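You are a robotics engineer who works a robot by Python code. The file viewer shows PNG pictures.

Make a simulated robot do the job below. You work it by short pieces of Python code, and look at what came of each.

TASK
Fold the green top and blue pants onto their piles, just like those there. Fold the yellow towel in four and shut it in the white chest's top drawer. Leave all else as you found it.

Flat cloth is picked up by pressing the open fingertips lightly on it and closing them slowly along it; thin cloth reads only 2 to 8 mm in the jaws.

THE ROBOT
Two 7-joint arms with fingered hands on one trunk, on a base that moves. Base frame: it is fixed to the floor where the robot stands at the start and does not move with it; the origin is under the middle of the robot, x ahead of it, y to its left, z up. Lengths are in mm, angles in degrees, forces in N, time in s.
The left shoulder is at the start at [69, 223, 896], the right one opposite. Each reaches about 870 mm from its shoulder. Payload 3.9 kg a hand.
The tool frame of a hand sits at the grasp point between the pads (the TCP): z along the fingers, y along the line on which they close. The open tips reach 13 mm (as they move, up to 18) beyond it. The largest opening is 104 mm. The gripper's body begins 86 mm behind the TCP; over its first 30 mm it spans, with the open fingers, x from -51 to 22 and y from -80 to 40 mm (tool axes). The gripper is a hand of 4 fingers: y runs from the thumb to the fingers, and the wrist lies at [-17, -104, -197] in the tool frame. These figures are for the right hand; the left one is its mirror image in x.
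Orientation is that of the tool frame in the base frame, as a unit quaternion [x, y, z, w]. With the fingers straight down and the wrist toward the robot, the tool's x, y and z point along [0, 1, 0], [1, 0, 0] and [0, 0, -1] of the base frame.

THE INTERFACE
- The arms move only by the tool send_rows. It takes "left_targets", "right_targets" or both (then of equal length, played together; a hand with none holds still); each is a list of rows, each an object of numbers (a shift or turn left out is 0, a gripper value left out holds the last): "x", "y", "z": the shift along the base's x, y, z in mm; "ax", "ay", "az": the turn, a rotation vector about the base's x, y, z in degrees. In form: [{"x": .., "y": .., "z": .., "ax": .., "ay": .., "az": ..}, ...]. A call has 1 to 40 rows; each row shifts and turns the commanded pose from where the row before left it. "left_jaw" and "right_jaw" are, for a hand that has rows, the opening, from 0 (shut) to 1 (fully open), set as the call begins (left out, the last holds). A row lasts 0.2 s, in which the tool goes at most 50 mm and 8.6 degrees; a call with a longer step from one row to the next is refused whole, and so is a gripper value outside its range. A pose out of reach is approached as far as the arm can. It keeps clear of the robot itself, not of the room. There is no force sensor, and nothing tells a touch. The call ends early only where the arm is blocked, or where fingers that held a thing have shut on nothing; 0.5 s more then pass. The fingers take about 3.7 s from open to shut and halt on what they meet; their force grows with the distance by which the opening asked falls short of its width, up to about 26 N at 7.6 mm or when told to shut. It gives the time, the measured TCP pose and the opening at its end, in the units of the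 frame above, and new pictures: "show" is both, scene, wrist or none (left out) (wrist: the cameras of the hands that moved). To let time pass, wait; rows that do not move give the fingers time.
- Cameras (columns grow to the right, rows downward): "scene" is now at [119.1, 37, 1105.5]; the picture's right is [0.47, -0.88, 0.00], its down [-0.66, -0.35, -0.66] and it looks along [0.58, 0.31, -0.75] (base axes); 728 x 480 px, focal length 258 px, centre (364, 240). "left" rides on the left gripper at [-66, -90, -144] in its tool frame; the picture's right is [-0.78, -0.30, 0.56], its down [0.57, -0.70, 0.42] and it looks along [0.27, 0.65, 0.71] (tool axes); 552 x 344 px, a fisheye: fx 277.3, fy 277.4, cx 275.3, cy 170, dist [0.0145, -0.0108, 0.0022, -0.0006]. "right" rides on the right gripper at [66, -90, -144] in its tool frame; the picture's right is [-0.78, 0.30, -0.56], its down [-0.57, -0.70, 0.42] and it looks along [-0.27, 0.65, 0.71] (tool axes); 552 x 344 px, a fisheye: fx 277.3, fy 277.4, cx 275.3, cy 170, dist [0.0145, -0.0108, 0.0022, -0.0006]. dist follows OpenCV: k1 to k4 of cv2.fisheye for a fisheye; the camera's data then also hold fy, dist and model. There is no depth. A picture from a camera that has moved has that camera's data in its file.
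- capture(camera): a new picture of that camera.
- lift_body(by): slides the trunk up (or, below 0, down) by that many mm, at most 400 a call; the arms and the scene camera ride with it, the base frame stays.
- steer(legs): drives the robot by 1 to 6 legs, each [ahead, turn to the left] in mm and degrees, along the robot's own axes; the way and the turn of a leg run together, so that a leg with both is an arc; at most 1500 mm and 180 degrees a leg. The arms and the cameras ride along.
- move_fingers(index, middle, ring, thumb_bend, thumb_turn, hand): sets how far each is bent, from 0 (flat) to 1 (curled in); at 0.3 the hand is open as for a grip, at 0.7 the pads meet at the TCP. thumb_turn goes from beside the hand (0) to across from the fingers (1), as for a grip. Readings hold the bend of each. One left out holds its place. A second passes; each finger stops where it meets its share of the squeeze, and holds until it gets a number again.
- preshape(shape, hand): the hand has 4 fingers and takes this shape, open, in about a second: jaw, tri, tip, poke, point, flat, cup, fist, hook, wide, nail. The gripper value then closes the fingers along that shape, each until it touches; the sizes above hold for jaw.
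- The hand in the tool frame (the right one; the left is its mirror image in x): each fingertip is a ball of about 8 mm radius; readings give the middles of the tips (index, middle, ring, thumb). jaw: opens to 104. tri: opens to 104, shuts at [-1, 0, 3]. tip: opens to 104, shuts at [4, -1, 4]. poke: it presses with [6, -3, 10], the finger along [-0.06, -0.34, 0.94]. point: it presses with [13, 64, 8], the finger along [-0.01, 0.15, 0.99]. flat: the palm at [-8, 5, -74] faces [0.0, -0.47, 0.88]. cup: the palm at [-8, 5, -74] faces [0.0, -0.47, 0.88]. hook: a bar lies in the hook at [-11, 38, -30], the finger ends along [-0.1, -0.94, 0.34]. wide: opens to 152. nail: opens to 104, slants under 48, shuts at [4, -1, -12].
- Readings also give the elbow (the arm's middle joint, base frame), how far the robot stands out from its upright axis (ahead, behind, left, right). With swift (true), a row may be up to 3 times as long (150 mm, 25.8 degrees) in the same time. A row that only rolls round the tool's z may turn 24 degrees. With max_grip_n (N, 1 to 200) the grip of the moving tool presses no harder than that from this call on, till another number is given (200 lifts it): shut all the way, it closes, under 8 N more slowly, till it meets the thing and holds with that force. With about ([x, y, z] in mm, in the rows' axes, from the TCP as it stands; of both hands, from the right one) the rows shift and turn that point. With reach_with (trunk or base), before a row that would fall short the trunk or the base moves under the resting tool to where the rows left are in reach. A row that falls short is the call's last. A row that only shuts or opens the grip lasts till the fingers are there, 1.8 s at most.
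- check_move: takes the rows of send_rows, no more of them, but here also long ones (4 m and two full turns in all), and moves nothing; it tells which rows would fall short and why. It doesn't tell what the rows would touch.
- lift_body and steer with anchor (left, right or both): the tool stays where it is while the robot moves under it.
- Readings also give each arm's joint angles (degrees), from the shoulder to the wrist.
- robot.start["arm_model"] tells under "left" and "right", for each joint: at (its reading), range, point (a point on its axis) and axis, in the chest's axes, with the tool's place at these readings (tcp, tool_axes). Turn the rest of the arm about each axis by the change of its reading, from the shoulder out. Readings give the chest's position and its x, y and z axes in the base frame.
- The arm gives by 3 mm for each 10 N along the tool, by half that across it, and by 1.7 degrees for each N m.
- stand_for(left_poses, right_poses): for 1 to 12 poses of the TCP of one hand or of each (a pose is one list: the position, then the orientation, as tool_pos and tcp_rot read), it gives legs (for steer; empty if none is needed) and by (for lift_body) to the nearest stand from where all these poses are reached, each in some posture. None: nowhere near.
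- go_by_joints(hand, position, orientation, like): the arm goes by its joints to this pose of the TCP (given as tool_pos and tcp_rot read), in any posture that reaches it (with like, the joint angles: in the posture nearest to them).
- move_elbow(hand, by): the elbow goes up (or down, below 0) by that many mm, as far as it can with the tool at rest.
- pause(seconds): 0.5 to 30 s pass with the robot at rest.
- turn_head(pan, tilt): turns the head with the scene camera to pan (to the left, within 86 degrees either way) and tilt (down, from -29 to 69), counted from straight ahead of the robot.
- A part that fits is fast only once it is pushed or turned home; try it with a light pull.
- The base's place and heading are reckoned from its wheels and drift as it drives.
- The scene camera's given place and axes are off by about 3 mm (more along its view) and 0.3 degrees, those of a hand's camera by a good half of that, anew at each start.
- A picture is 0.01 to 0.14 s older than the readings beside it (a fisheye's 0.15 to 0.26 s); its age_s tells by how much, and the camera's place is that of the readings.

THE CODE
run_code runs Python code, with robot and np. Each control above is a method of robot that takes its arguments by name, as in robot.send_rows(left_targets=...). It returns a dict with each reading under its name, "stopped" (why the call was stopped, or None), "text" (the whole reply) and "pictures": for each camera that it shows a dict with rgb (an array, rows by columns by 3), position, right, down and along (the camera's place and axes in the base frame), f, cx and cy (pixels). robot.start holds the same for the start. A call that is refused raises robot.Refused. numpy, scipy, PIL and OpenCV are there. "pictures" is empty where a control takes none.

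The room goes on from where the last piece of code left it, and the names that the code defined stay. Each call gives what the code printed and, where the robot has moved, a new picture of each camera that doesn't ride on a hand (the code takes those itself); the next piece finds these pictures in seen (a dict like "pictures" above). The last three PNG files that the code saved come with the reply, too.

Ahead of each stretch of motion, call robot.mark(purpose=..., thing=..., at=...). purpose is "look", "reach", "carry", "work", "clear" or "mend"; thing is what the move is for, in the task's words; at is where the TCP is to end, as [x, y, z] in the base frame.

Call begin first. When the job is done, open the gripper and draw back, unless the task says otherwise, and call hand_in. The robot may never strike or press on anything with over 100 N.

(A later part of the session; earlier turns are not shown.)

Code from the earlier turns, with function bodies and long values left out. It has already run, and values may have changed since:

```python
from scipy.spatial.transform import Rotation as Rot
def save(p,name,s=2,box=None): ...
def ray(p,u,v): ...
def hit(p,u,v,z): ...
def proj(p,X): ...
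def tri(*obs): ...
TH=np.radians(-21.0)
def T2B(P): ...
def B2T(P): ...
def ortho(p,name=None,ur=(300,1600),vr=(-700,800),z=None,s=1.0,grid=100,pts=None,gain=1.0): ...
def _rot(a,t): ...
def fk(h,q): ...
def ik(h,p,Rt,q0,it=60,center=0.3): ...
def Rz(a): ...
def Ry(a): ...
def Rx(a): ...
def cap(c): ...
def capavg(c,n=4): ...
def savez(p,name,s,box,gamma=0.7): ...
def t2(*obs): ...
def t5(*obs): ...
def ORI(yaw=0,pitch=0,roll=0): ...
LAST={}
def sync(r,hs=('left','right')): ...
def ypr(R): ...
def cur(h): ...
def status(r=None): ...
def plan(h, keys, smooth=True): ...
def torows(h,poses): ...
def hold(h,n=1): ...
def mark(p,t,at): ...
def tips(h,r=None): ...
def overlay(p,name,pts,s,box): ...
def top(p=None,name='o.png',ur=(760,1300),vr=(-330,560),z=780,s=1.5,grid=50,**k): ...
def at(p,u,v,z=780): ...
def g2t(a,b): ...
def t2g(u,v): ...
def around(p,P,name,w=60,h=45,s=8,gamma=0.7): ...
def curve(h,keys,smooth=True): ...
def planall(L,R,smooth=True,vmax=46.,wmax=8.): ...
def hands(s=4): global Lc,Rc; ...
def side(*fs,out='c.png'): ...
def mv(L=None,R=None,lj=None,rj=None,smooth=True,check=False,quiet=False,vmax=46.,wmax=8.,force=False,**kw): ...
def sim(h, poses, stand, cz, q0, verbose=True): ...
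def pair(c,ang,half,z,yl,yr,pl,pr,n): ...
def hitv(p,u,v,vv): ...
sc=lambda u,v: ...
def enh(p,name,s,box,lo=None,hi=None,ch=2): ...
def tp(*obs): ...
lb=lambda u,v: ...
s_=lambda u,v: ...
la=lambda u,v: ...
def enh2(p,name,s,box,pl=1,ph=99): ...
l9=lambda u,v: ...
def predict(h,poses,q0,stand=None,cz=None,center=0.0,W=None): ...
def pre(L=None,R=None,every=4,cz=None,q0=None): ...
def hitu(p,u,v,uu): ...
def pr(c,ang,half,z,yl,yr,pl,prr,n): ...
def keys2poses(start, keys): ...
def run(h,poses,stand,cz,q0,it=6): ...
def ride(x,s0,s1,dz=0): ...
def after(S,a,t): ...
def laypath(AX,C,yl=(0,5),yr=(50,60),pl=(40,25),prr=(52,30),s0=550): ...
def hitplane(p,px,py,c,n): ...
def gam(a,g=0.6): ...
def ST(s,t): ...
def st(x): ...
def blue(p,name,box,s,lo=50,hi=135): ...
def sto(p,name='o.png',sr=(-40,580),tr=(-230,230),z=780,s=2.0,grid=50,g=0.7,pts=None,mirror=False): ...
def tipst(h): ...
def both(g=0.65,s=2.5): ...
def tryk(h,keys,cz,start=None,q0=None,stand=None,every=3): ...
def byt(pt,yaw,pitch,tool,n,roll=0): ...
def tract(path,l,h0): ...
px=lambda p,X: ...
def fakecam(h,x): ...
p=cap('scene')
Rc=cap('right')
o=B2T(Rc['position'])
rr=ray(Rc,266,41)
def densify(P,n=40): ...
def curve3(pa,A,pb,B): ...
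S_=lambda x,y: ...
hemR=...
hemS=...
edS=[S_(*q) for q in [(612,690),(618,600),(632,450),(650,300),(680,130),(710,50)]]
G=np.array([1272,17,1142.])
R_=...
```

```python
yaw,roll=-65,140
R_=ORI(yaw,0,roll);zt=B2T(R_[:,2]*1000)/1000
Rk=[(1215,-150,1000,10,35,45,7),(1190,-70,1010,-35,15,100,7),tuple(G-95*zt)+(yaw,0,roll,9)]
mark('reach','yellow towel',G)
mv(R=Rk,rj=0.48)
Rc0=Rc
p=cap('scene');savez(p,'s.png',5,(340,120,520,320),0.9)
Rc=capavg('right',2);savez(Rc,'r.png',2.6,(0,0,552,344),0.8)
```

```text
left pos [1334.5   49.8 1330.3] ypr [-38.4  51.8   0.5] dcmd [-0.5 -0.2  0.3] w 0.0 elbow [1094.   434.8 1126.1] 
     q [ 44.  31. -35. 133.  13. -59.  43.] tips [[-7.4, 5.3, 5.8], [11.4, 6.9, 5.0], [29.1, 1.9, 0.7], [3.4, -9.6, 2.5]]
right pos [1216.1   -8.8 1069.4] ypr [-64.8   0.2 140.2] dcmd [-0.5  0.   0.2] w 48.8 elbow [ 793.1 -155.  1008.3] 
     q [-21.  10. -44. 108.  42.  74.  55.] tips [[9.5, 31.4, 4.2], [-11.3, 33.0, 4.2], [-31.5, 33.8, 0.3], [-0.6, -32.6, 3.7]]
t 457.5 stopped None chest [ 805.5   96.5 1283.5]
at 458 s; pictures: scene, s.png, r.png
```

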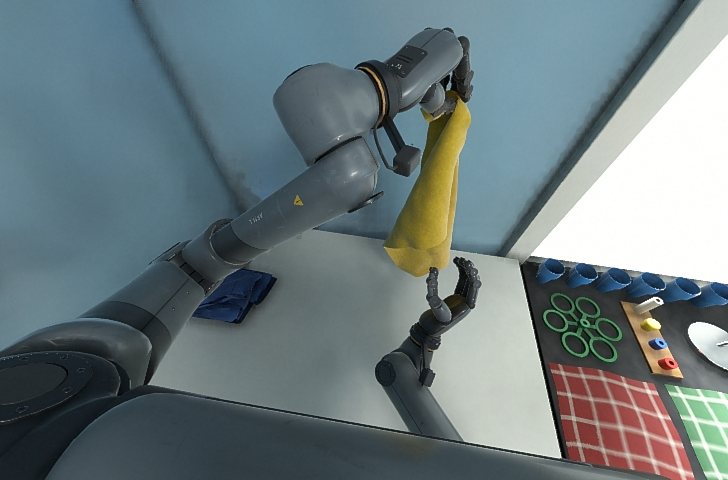

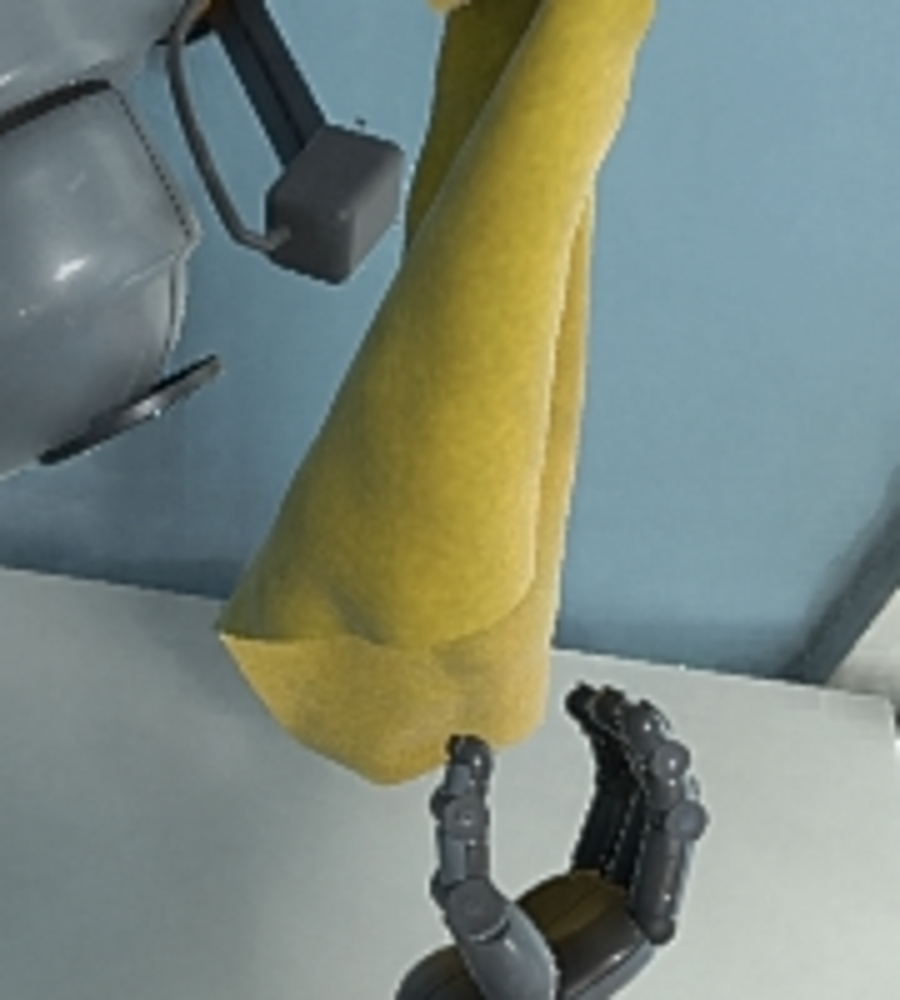

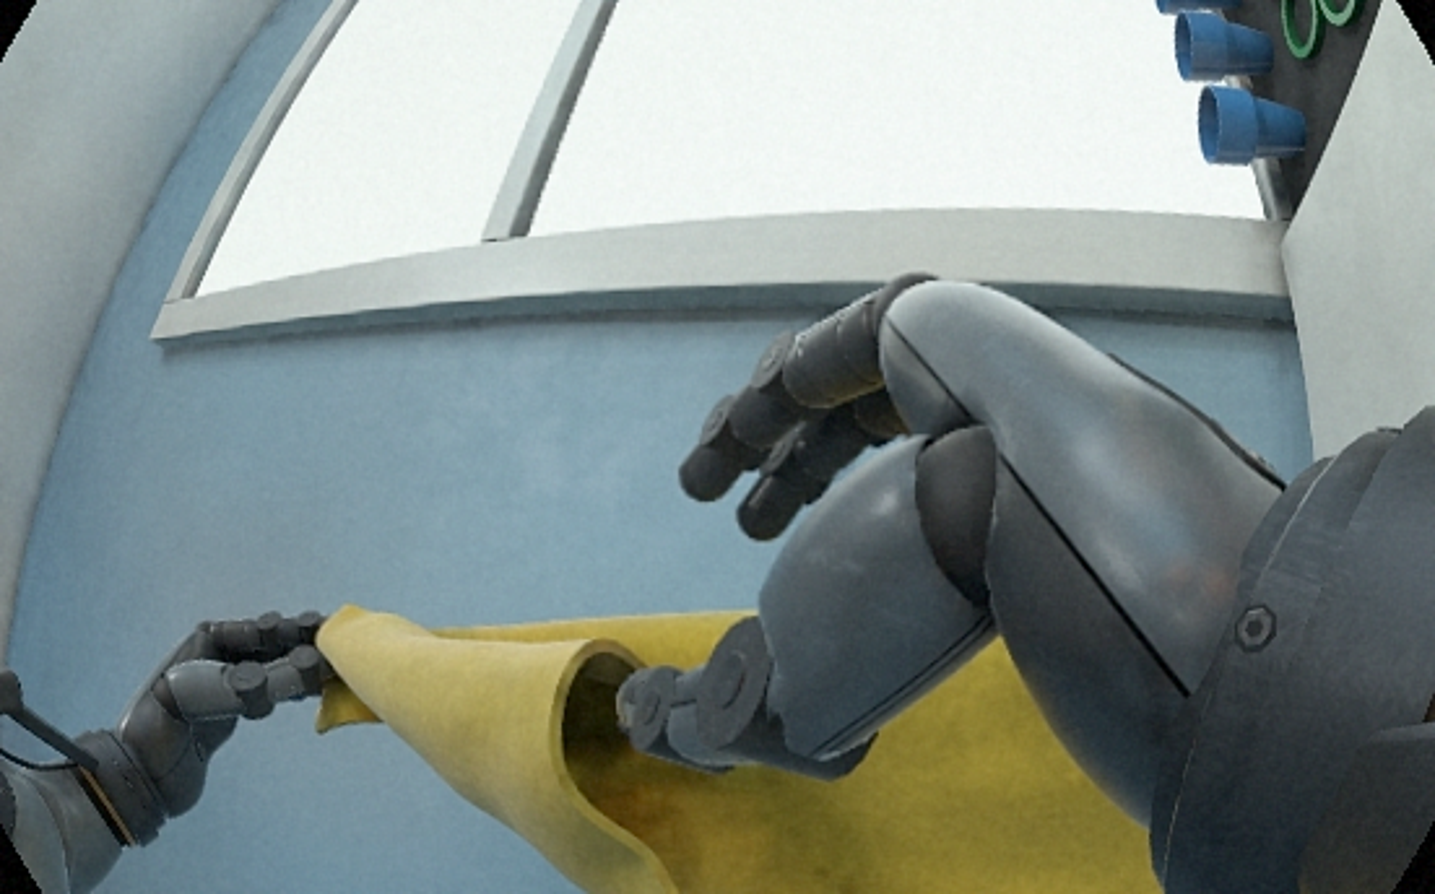

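```python
Q=lambda x,y:(x/2.6-.3,y/2.6-.3)
hem2=[Q(*q) for q in [(675,893),(640,850),(590,805),(565,770),(558,720),(568,675),(590,650),(612,645),(632,655),(648,670),(670,695)]]
curve3(Rc0,hemR[:5]+[R_ for R_ in []],Rc,hem2)
curve3(Rc0,[tuple(np.array(hemR[0])*.5+np.array(hemR[1])*.5)],Rc,hem2)
rr=ray(Rc0,266,41)
for t in (310,330,350,370,390):
    X=np.array(Rc0['position'])+t*rr;print(t,B2T(X),np.round(proj(Rc,X[None])[0]*2.6))
savez(Rc,'r.png',9,(180,215,300,330),0.6)
```

```text
[266.2  40.7] [[1381.0, 122.0, 1134.0]]
[252.9  24.6] [[1318.0, 87.0, 1131.0], [1273.0, 12.0, 1117.0]]
[239.6  11.6] [[1276.0, 65.0, 1128.0], [1249.0, 13.0, 1118.0]]
[222.9   2.1] []
[206.2   2.1] [[1221.0, 42.0, 1106.0], [1213.0, 21.0, 1103.0]]
[259.6  32.7] [[1346.0, 101.0, 1132.0], [1291.0, 18.0, 1117.0]]
310 [1278.   -23.1 1107.7] [677. 561.]
330 [1289.4   -7.  1110.5] [675. 609.]
350 [1300.9    9.2 1113.3] [672. 653.]
370 [1312.4   25.3 1116.2] [671. 694.]
390 [1323.8   41.5 1119. ] [669. 732.]
at 458 s; pictures: r.png
```

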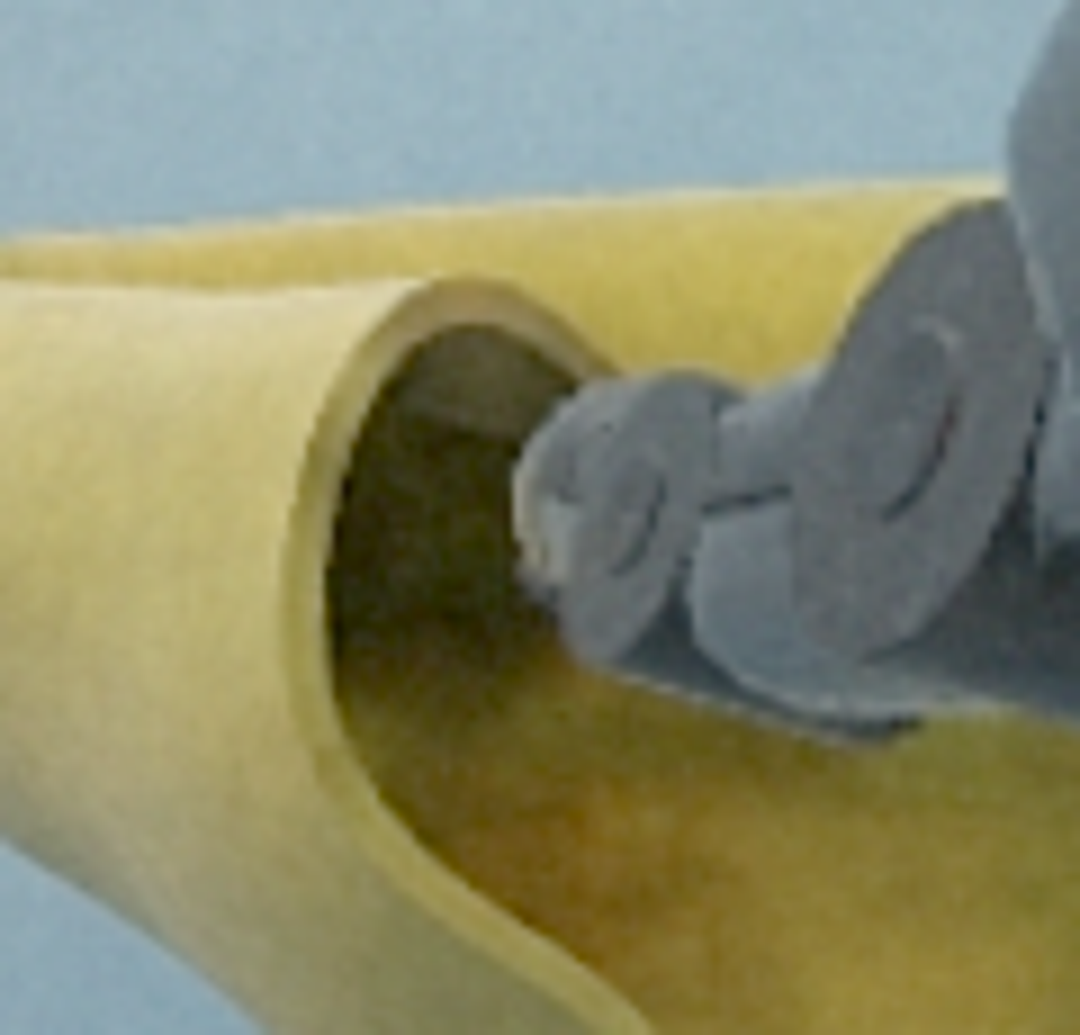

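```python
G=np.array([1283,19,1141.])
mv(R=[(1252,7,1104,-70,0,140,5),tuple(G)+(-72,0,140,6)])
p=cap('scene');savez(p,'s.png',6,(370,140,520,300),0.9)
Rc=cap('right');savez(Rc,'r.png',4.5,(110,110,400,344),0.7)
```

```text
left pos [1334.7   50.3 1330.1] ypr [-38.4  51.8   0.5] dcmd [-0.3  0.3  0.1] w 0.0 elbow [1094.   434.8 1126.1] 
     q [ 44.  31. -35. 133.  13. -59.  43.] tips [[-7.4, 5.3, 5.8], [11.4, 6.9, 5.0], [29.1, 1.9, 0.7], [3.4, -9.6, 2.5]]
right pos [1283.    19.6 1141.2] ypr [-71.8   0.  140.2] dcmd [-0.   0.6  0.2] w 48.8 elbow [ 895.3 -167.   996. ] 
     q [ -2.  13. -48. 111.  61.  79.  32.] tips [[9.5, 31.4, 4.2], [-11.3, 33.0, 4.2], [-31.5, 33.8, 0.3], [-0.6, -32.6, 3.7]]
t 460.1 stopped None chest [ 805.8   96.9 1283.2]
at 461 s; pictures: scene, s.png, r.png
```

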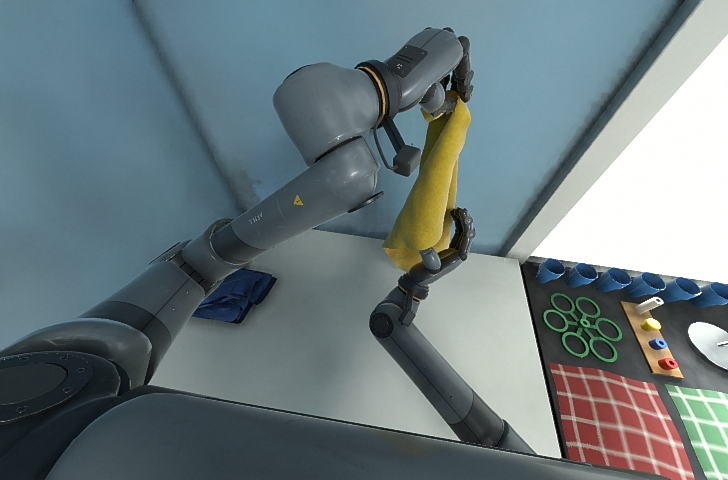

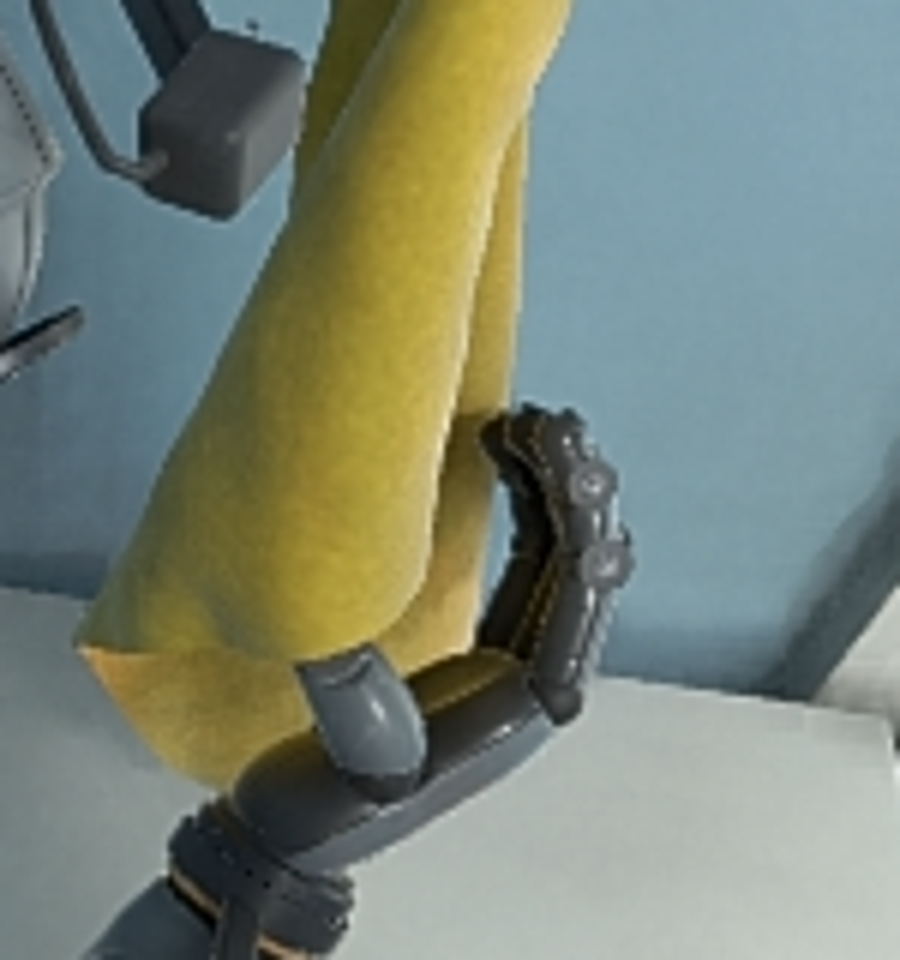

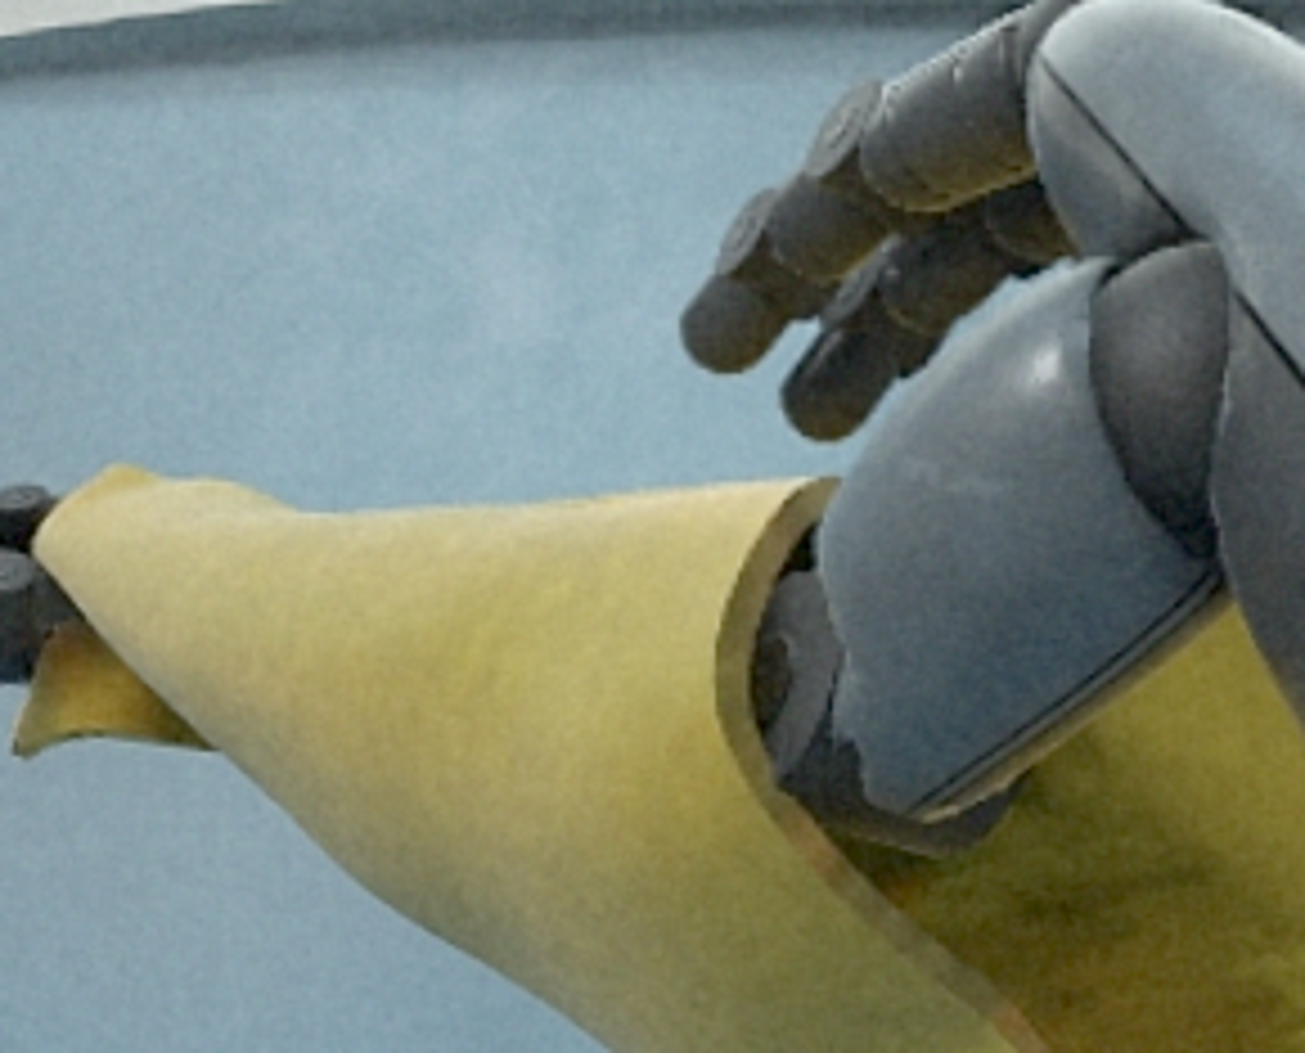

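```python
mv(R=hold('right',11),rj=0)
p=cap('scene');savez(p,'s.png',6,(370,140,520,300),0.9)
TB=Rz(np.degrees(TH))
def OT(*a): return TB.T@ORI(*a)
def qpath(Ms):
    q=Rot.from_matrix(Ms).as_quat()
    for i in range(1,len(q)):
        if q[i]@q[i-1]<0:q[i]=-q[i]
    if q[0,3]<0:q=-q
    return q
T0=OT(-90,0,135)
def rv(a,d):return Rot.from_rotvec(np.radians(d)*np.array(a,float)).as_matrix()
n=30
Ts=[rv([0,0,1],-90*i/n)@T0 for i in range(n+1)];Ts+=[rv([1,0,0],-90*i/n)@Ts[n] for i in range(1,n+1)];Ts+=[rv([0,1,0],90*i/n)@Ts[2*n] for i in range(1,n+1)]
print(np.round(Ts[2*n],2),np.round(Ts[-1],2))
Hk=keys2poses((0,0,0,-72,0,140),[(0,0,0,-35,15,100,30),(0,0,0,40,45,0,30),(0,0,0,45,10,0,30)]);Hs=[OT(-72,0,140)]+[OT(*x[3:]) for x in Hk]
q=qpath([H.T@T for H,T in zip(Hs,Ts)])
for i in (0,30,60,90):print(i,np.round(np.degrees(2*np.arccos(q[i,3]))),np.round(q[i,:3]/np.linalg.norm(q[i,:3]),2))
```

```text
left pos [1334.7   50.1 1330.2] ypr [-38.4  51.8   0.5] dcmd [-0.3  0.1  0.2] w 0.0 elbow [1094.   434.8 1126.1] 
     q [ 44.  31. -35. 133.  13. -59.  43.] tips [[-7.4, 5.3, 5.8], [11.4, 6.9, 5.0], [29.1, 1.9, 0.7], [3.4, -9.6, 2.5]]
right pos [1282.8   19.4 1140.9] ypr [-71.8   0.  140.2] dcmd [-0.2  0.4 -0.1] w 0.0 elbow [ 895.3 -167.   996. ] 
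     q [ -2.  13. -48. 111.  61.  79.  32.] tips [[6.7, 1.8, 4.0], [-11.0, 2.7, 5.3], [-28.9, 0.5, -0.1], [-0.4, -12.2, 2.9]]
t 466.8 stopped None chest [ 805.7   96.8 1283.2]
[[-0.  -1.   0. ]
 [ 0.7 -0.   0.7]
 [-0.7  0.   0.7]] [[-0.7 -0.   0.7]
 [ 0.7 -0.   0.7]
 [-0.   1.   0. ]]
0 19.0 [-0.7 -0.3 -0.7]
30 142.0 [-0.9 -0.  -0.4]
60 126.0 [-0.8 -0.2 -0.5]
90 80.0 [-1. -0.  0.]
at 467 s; pictures: scene, s.png
```

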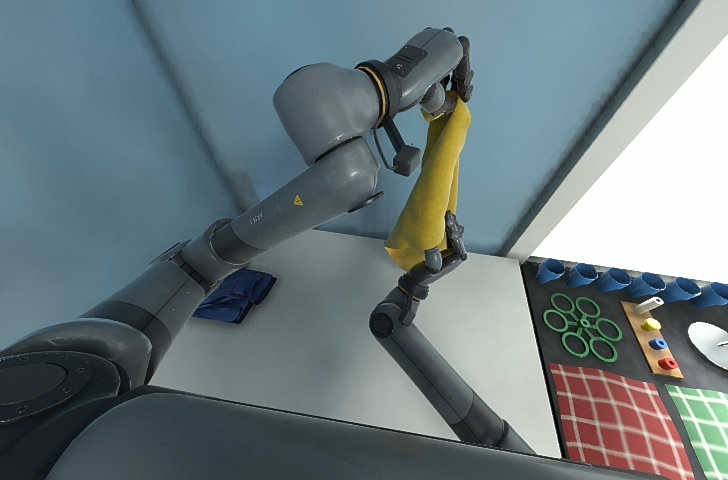

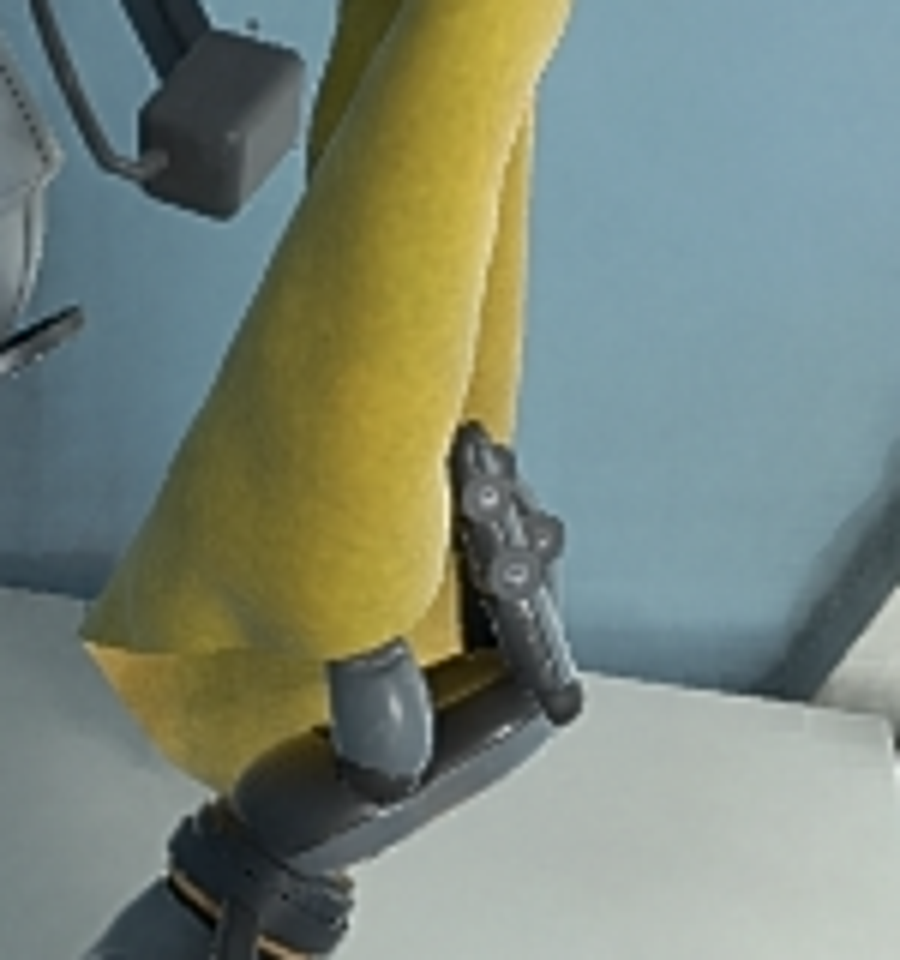

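```python
L=[(1335,95,1310,-40,50,0,8),(1328,160,1275,-43,47,0,8),(1322,203,1250,-45,45,0,8)]
R=[(1285,-15,1160,-45,12,108,8),(1305,-12,1205,0,35,55,8),(1322,0,1250,42,45,0,8)]
pre(L=L,R=R,every=4);print(mv(L=L,R=R,check=True))
```

```text
left 0 [1335.    54.6 1328.3] q [ 43.  32. -34. 134.  14. -58.  43.] e 0 elbow [1091.  439. 1124.]
left 4 [1335.   76. 1319.] q [ 40.  36. -31. 136.  18. -56.  40.] e 0 elbow [1075.  460. 1122.]
left 8 [1334.8  102.2 1306.5] q [ 36.  40. -28. 138.  25. -52.  37.] e 0 elbow [1054.  485. 1122.]
left 12 [1331.2  136.5 1288.1] q [ 29.  47. -22. 140.  34. -47.  32.] e 0 elbow [1021.  517. 1125.]
left 16 [1327.2  166.4 1271.4] q [ 23.  53. -16. 141.  43. -42.  28.] e 0 elbow [ 989.  544. 1135.]
left 20 [1324.1  189.3 1258.3] q [ 18.  58. -12. 142.  51. -38.  23.] e 0 elbow [ 963.  562. 1147.]
left 23 [1322.  203. 1250.] q [ 15.  62.  -9. 142.  56. -35.  19.] e 0 elbow [ 947.  572. 1156.]
right 0 [1283.    12.5 1142. ] q [ -4.  16. -47. 115.  63.  74.  30.] e 0 elbow [ 884. -182.  999.]
right 4 [1283.8   -8.9 1150.6] q [-13.  30. -39. 133.  77.  52.  22.] e 0 elbow [ 839. -254. 1027.]
right 8 [1286.   -14.9 1163.9] q [-19.  46. -19. 143. 111.  29.   1.] e 23 elbow [ 826. -327. 1083.]
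right 12 [1296.3  -13.7 1186.5] q [-12.  81.  -1. 143. 147.  20. -13.] e 21 elbow [ 891. -410. 1233.]
right 16 [1307.3  -11.3 1210.6] q [ -2. 106.   1. 143. 150.  15. -12.] e 0 elbow [ 922. -400. 1364.]
right 20 [1316.    -5.8 1233.1] q [ 52. 110. -43. 139. 163.   4. -62.] e 38 elbow [ 926. -393. 1390.]
right 23 [1322.    0. 1250.] q [  58.  112.  -42.  136.  163.    3. -103.] e 97 elbow [ 919. -391. 1397.]
rows 24 | every row is in reach
True
at 468 s; pictures: scene
```

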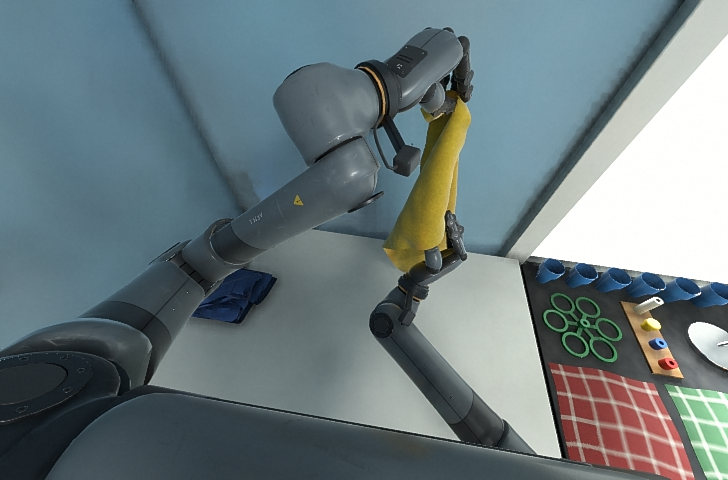

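```python
S1=np.array([805.7,96.6,1.9]);S2=after(S1,-180,0);print(S2)
def standq(h,S0_,S_,cz,x,q0,n=10):
    q=np.array(q0,float)
    for i in range(1,n+1):
        Q,E,_=run(h,[x],S0_+(S_-S0_)*i/n,cz,q,it=10);q=Q[-1]
    return q
qR=standq('right',S1,S2,1283,cur('right'),LAST['right_joint angles']);qL=standq('left',S1,S2,1283,cur('left'),LAST['left_joint angles'])
print(np.round(qR),np.round(qL))
xe=(1240,-10,1250,42,45,0)
Q,E,_=run('right',[xe],S2,1283,[14,56,16,130,80,-46,2],it=40);qe=Q[-1];print(np.round(qe),E)
Rb=Rz(np.degrees(TH)+S2[2]);ob=T2B([S2[0],S2[1],1283])
for f in np.linspace(0,1,7):
    x,R_,P_,A_=fk('right',qR+(qe-qR)*f);print(round(f,2),B2T(Rb@x+ob),ypr(Rb@R_))
```

```text
[625.8  90.6   1.9]
[ 26.   4. -35.  76.  71.  75.  42.] [ 58.  29. -35.  97.  28. -36.  31.]
[ 25.  52. -12. 126.  54. -40.  13.] [0.]
0.0 [1283.   19. 1141.] [-72.   0. 140.]
0.17 [1313.1   17.7 1191.1] [-64.3  14.2 133.4]
0.33 [1322.4   23.8 1232.8] [-55.5  29.8 123.3]
0.5 [1314.9   31.6 1259.1] [-42.1  45.3 106.5]
0.67 [1295.9   33.2 1267.5] [-17.2  56.8  76.3]
0.83 [1270.2   21.  1261.6] [18.5 57.  33.3]
1.0 [1240.  -10. 1250.] [42. 45. -0.]
at 468 s; pictures: none, as the robot has not moved
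```

```python
mark('carry','yellow towel',(1240,195,1250))
r=robot.steer(legs=[[-180,0]],anchor='both');print(r['text'][:200]);sync(r);status(r)
L=[(1325,85,1315,-40,50,0,6),(1300,135,1290,-42,48,0,6),(1270,172,1266,-44,46,0,6),(1240,195,1250,-45,45,0,6)]
R=[(1288,-8,1170,-60,22,129,6),(1282,-12,1205,-42,45,106,6),(1262,-12,1235,0,57,55,6),(1240,-8,1250,42,45,0,6)]
pre(L=L,R=R,every=4);print(mv(L=L,R=R,check=True))
```

```text
t: 472.4
left_tool_pos: [1267.8, -435.1, 1329.8]
left_tcp_rot: [0.866, 0.24, 0.116, 0.423]
left_grip_width: 0.0
left_shape: jaw
left_bend: [0.67, 0.69, 0.72, 0.7, 1.0]
left_fingertips: [[-7.4, 5.3, 5.
left pos [1339.5   48.1 1329.8] ypr [-37.9  52.   -0.2] dcmd [0. 0. 0.] w 0.0 elbow [ 964.1  399.  1178.2] 
     q [ 58.  29. -34.  97.  28. -37.  31.] tips [[-7.4, 5.3, 5.8], [11.4, 6.9, 5.0], [29.1, 1.9, 0.7], [3.4, -9.6, 2.5]]
right pos [1288.1   17.4 1140.6] ypr [-72.    0.1 140.2] dcmd [0. 0. 0.] w 0.0 elbow [ 860.8 -116.2 1033. ] 
     q [ 26.   4. -35.  76.  70.  75.  43.] tips [[6.7, 1.8, 4.0], [-11.0, 2.7, 5.3], [-28.9, 0.5, -0.1], [-0.4, -12.2, 2.9]]
t 472.4 stopped None chest [ 631.1   90.  1283.4]
left 0 [1337.8   53.4 1328. ] q [ 57.  30. -34.  98.  29. -37.  30.] e 0 elbow [ 962.  405. 1179.]
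left 4 [1328.    78.1 1318. ] q [ 55.  35. -34. 102.  35. -36.  28.] e 0 elbow [ 951.  432. 1180.]
left 8 [1313.6  110.  1303.2] q [ 51.  42. -32. 107.  42. -35.  25.] e 0 elbow [ 931.  466. 1180.]
left 12 [1295.3  142.  1285.8] q [ 47.  49. -31. 112.  49. -33.  22.] e 0 elbow [ 905.  499. 1182.]
left 16 [1275.1  167.  1269.4] q [ 42.  56. -29. 117.  56. -31.  19.] e 0 elbow [ 879.  526. 1188.]
left 20 [1255.   185.  1257.1] q [ 38.  61. -27. 121.  60. -29.  16.] e 0 elbow [ 854.  546. 1193.]
left 23 [1240.  195. 1250.] q [ 34.  64. -25. 124.  62. -27.  16.] e 0 elbow [ 837.  558. 1197.]
right 0 [1288.1   11.5 1145.1] q [ 25.   7. -36.  79.  70.  72.  42.] e 0 elbow [ 858. -133. 1031.]
right 4 [1288.    -6.2 1164.7] q [ 21.  21. -36.  91.  69.  58.  39.] e 0 elbow [ 844. -204. 1035.]
right 8 [1286.1  -10.9 1187.5] q [ 20.  34. -35. 100.  67.  43.  35.] e 0 elbow [ 838. -266. 1059.]
right 12 [1279.9  -12.  1210.5] q [ 19.  45. -30. 109.  69.  26.  28.] e 0 elbow [ 830. -314. 1091.]
right 16 [1265.7  -12.  1231.2] q [ 17.  52. -20. 118.  70.   2.  19.] e 0 elbow [ 821. -341. 1115.]
right 20 [1251.3  -10.8 1244.1] q [ 18.  50. -13. 124.  57. -22.  20.] e 0 elbow [ 826. -338. 1114.]
right 23 [1240.   -8. 1250.] q [ 25.  58. -15. 127.  53. -35.  19.] e 0 elbow [ 846. -358. 1159.]
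rows 24 | every row is in reach
True
at 473 s; pictures: scene
```

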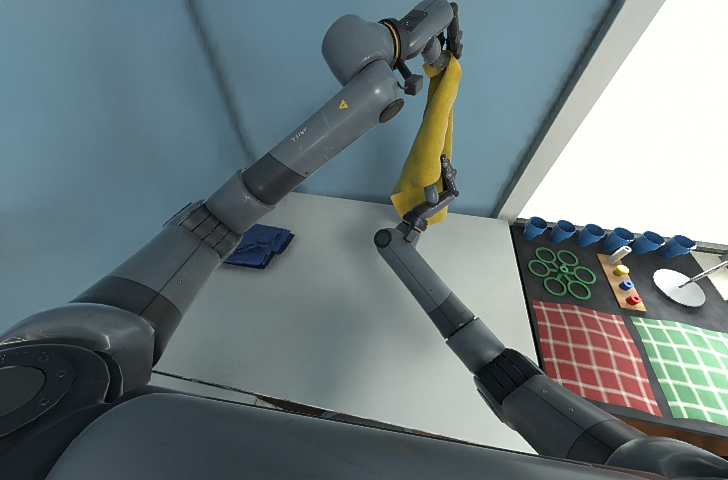

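```python
mv(L=L,R=R)
p=cap('scene');savez(p,'s.png',3.5,(220,20,560,330),0.9)
Lc=cap('left');Rc=cap('right');both(0.85)
```

```text
left pos [1239.5  195.2 1249.9] ypr [-44.7  45.2  -0.1] dcmd [-0.5  0.2 -0.1] w 0.0 elbow [ 836.3  555.7 1192.1] 
     q [ 34.  63. -24. 124.  62. -28.  16.] tips [[-7.4, 5.3, 5.8], [11.4, 6.9, 5.0], [29.1, 1.9, 0.7], [3.4, -9.6, 2.5]]
right pos [1238.7   -7.2 1250.5] ypr [42.1 45.1 -0.3] dcmd [-1.3  0.8  0.5] w 0.0 elbow [ 845.3 -352.3 1150. ] 
     q [ 25.  56. -14. 128.  53. -37.  18.] tips [[6.8, 3.0, 3.9], [-11.5, 2.7, 5.2], [-28.9, 0.5, -0.1], [-1.2, -10.1, 2.4]]
t 478.1 stopped None chest [ 630.2   90.6 1282.6]
at 479 s; pictures: scene, s.png, h.png
```

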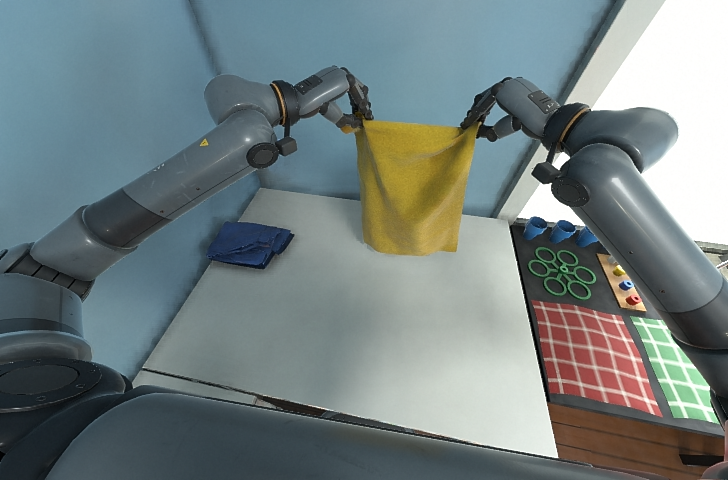

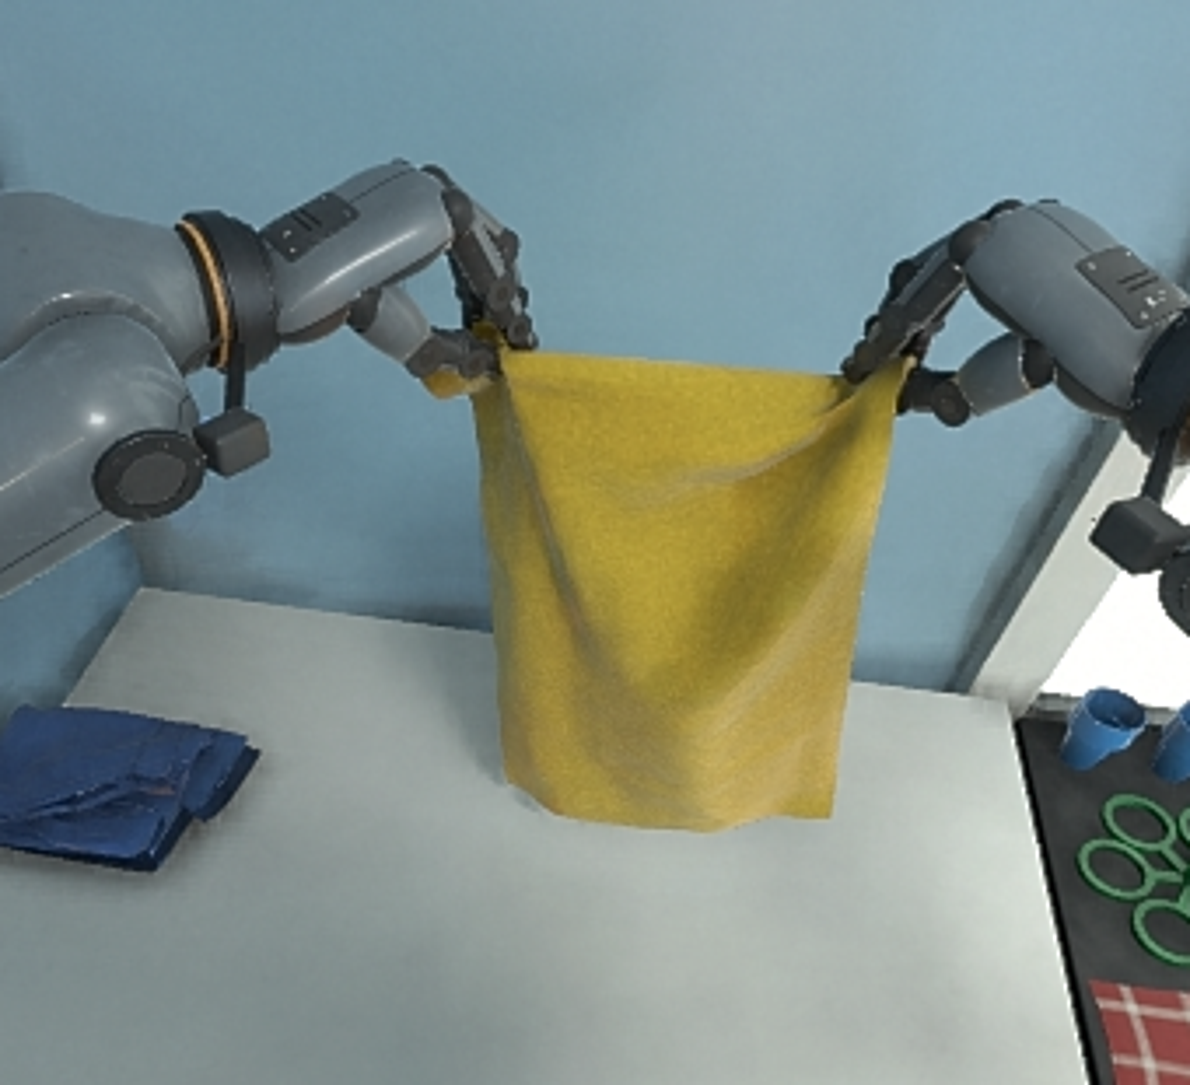

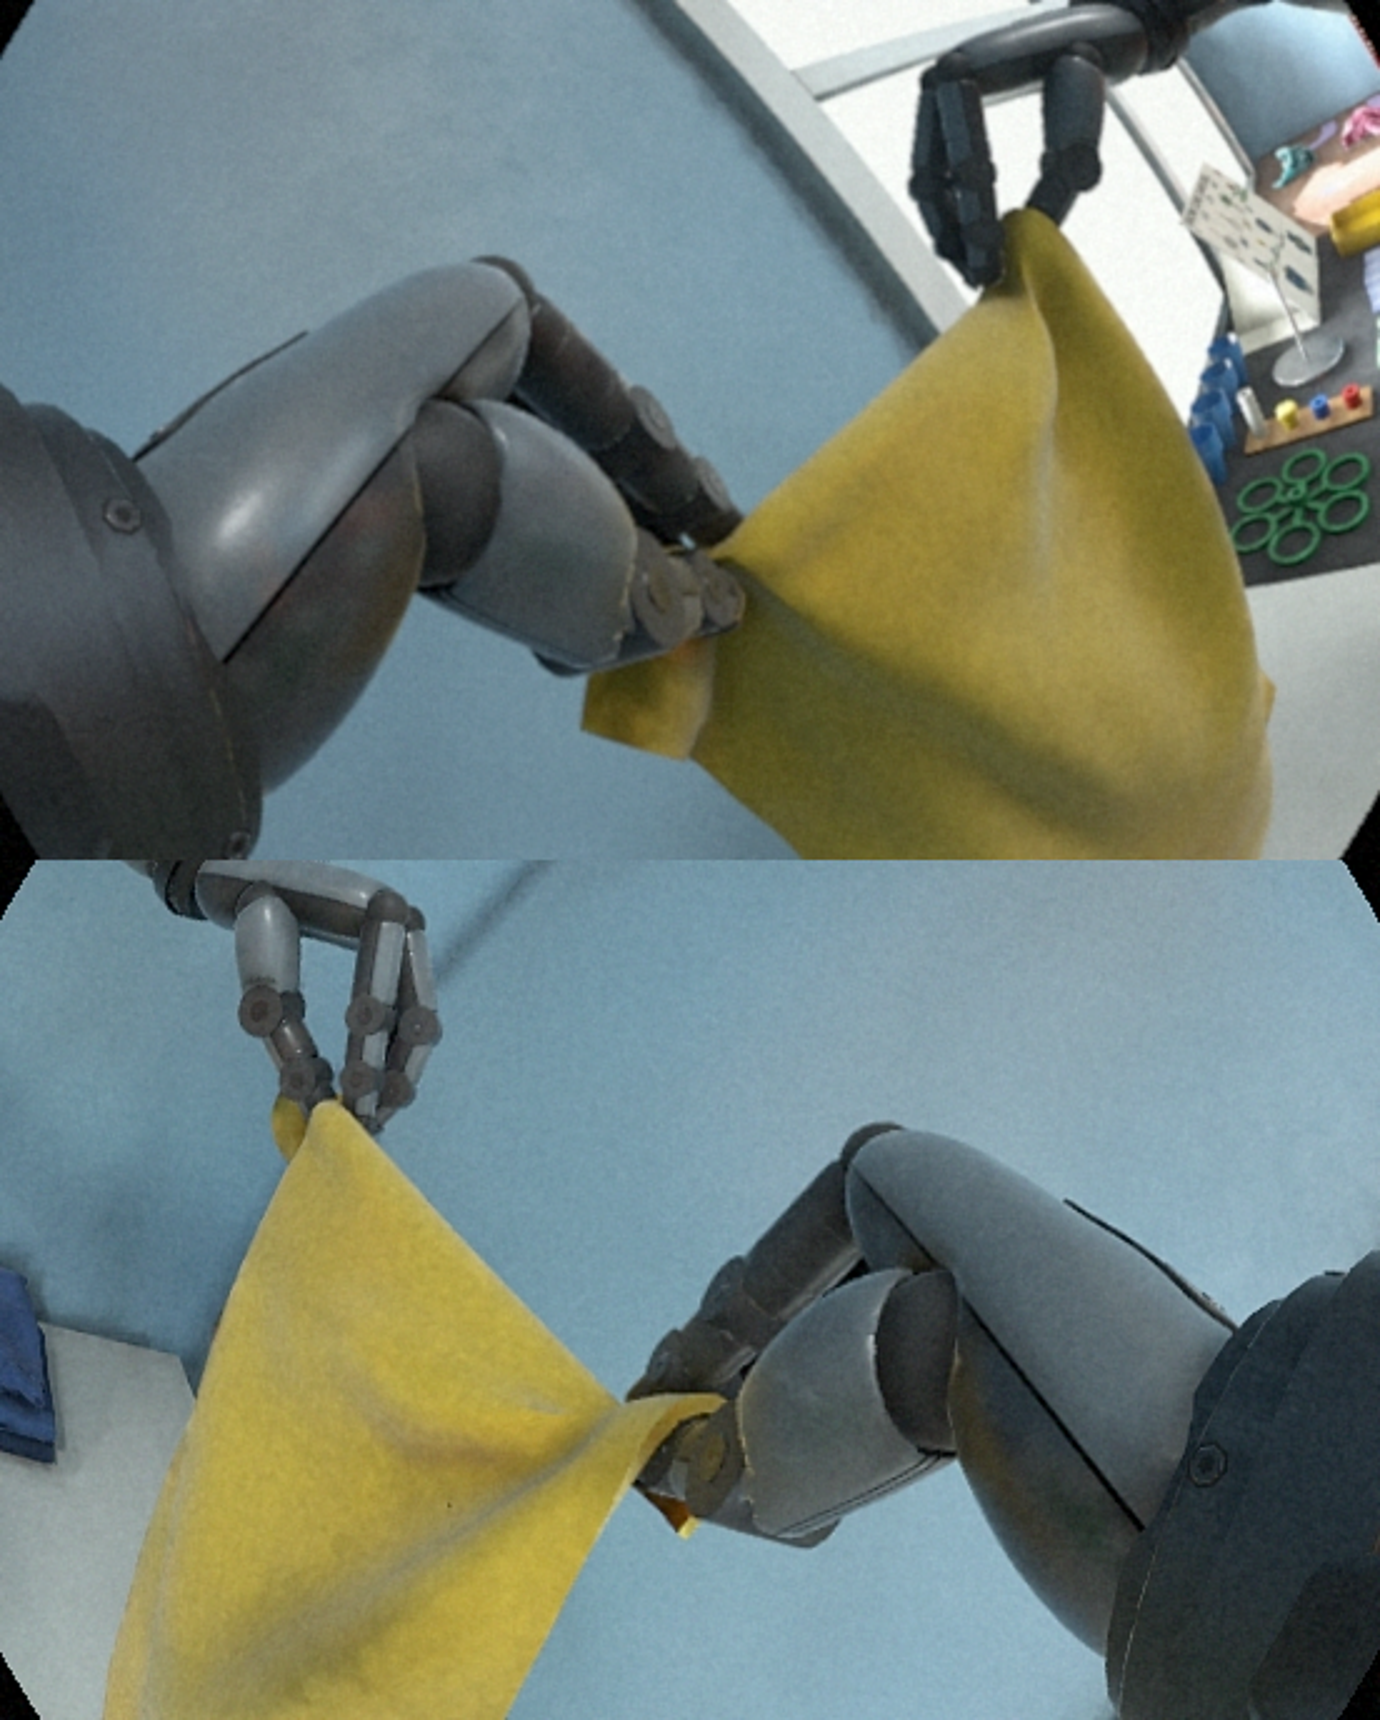

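```python
p=cap('scene');savez(p,'s.png',7,(340,105,490,270),0.9)
for q in [(363.5,243),(378,252.5),(420,257),(457.5,253.5),(364,120),(462,128)]:
    print(q,hitplane(p,*q,(1240,0),np.array([1.,0])))
```

```text
(363.5, 243) [1240.  191.  839.]
(378, 252.5) [1240.  143.  799.]
(420, 257) [1240.    8.  807.]
(457.5, 253.5) [1240.  -96.  852.]
(364, 120) [1240.  189. 1235.]
(462, 128) [1240.    3. 1236.]
at 481 s; pictures: s.png
```

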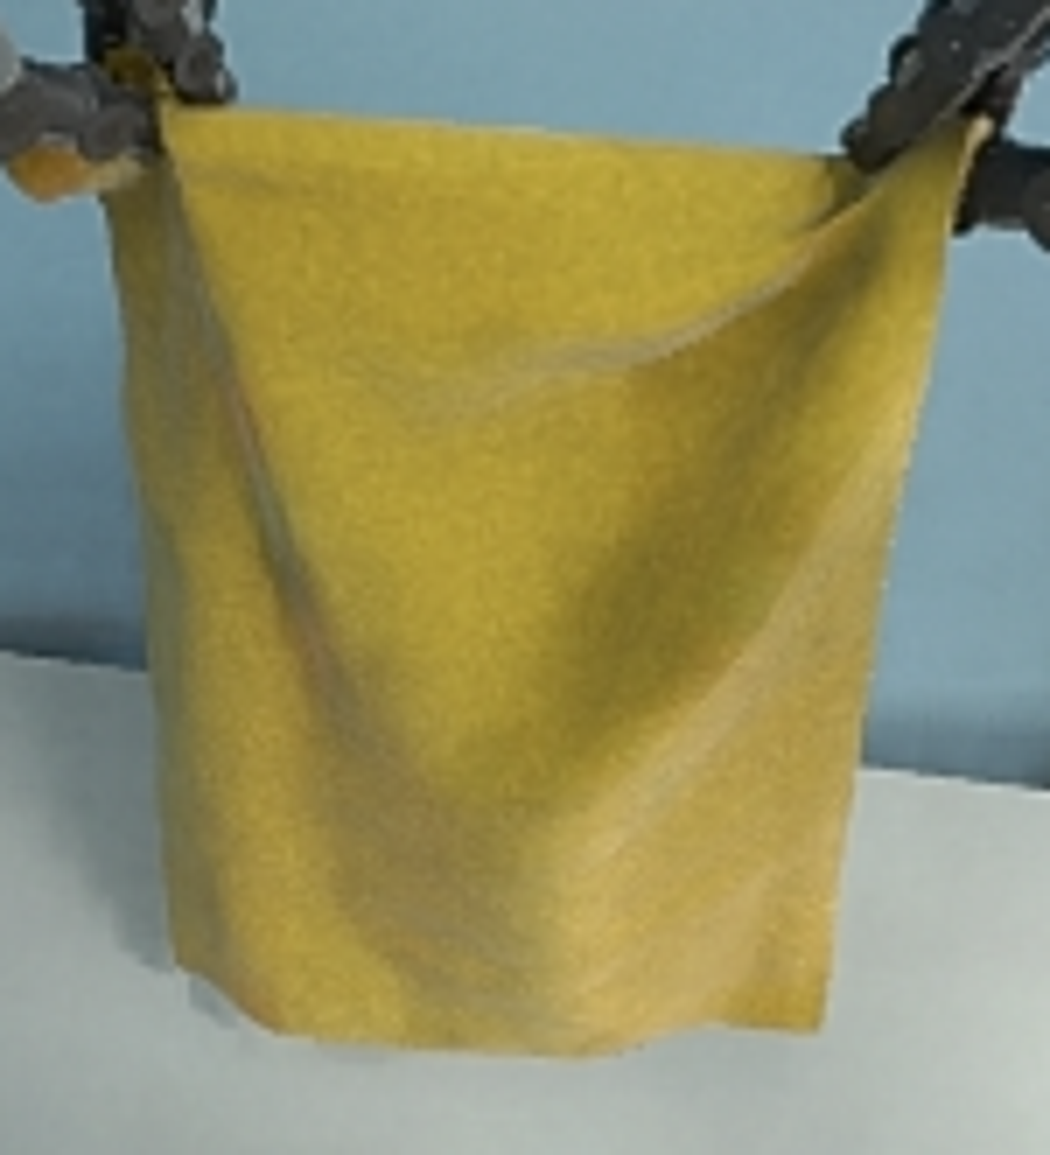

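```python
def tw(u,z,yl,pt,n,c=75,hf=99): return (u,c+hf,z,-yl,pt,0,n),(u,c-hf,z,yl,pt,0,n)
K=[tw(1368,1262,38,48,8),tw(1345,1208,35,47,4),tw(1140,1000,22,38,10),tw(955,835,8,28,10),tw(930,818,6,26,3)]
L=[k[0] for k in K];R=[k[1] for k in K]
pre(L=L,R=R,every=6);print(mv(L=L,R=R,check=True))
```

```text
left 0 [1268.9  190.7 1254. ] q [ 39.  60. -27. 118.  62. -28.  14.] e 0 elbow [ 859.  543. 1192.]
left 6 [1365.8  174.4 1262. ] q [ 51.  46. -34.  97.  55. -27.  13.] e 0 elbow [ 922.  484. 1189.]
left 12 [1334.3  174.  1191. ] q [ 37.  40. -30. 105.  34. -29.  22.] e 0 elbow [ 885.  475. 1123.]
left 18 [1207.6  174.  1062. ] q [  6.  30. -31. 123.   1. -35.  28.] e 0 elbow [ 745.  446. 1028.]
left 24 [1078.2  174.   942.2] q [-27.  16. -36. 125. -29. -25.  28.] e 0 elbow [ 571.  368. 1022.]
left 30 [967.1 174.  844.2] q [-58.  -6. -33. 115. -52.  -0.  27.] e 0 elbow [ 471.  227. 1103.]
left 34 [930. 174. 818.] q [-65. -13. -33. 113. -50.   6.  19.] e 19 elbow [ 470.  189. 1128.]
right 0 [1268.9  -11.2 1254. ] q [ 29.  56. -17. 122.  56. -35.  15.] e 0 elbow [ 863. -346. 1157.]
right 6 [1365.8  -23.7 1262. ] q [ 43.  50. -23. 101.  61. -30.   6.] e 0 elbow [ 917. -312. 1176.]
right 12 [1334.3  -24.  1191. ] q [ 30.  45. -21. 109.  41. -30.  15.] e 0 elbow [ 876. -306. 1118.]
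right 18 [1207.6  -24.  1062. ] q [ -2.  32. -21. 127.   9. -33.  21.] e 0 elbow [ 730. -273. 1031.]
right 24 [1078.2  -24.   942.2] q [-34.  16. -29. 130. -19. -22.  19.] e 0 elbow [ 560. -188. 1036.]
right 30 [967.1 -24.  844.2] q [-59.  -3. -30. 120. -35.  -2.  15.] e 0 elbow [ 472.  -72. 1108.]
right 34 [930. -24. 818.] q [-65.  -9. -30. 117. -35.   3.  11.] e 13 elbow [ 467.  -39. 1128.]
rows 35 | every row is in reach
True
at 481 s; pictures: scene
```

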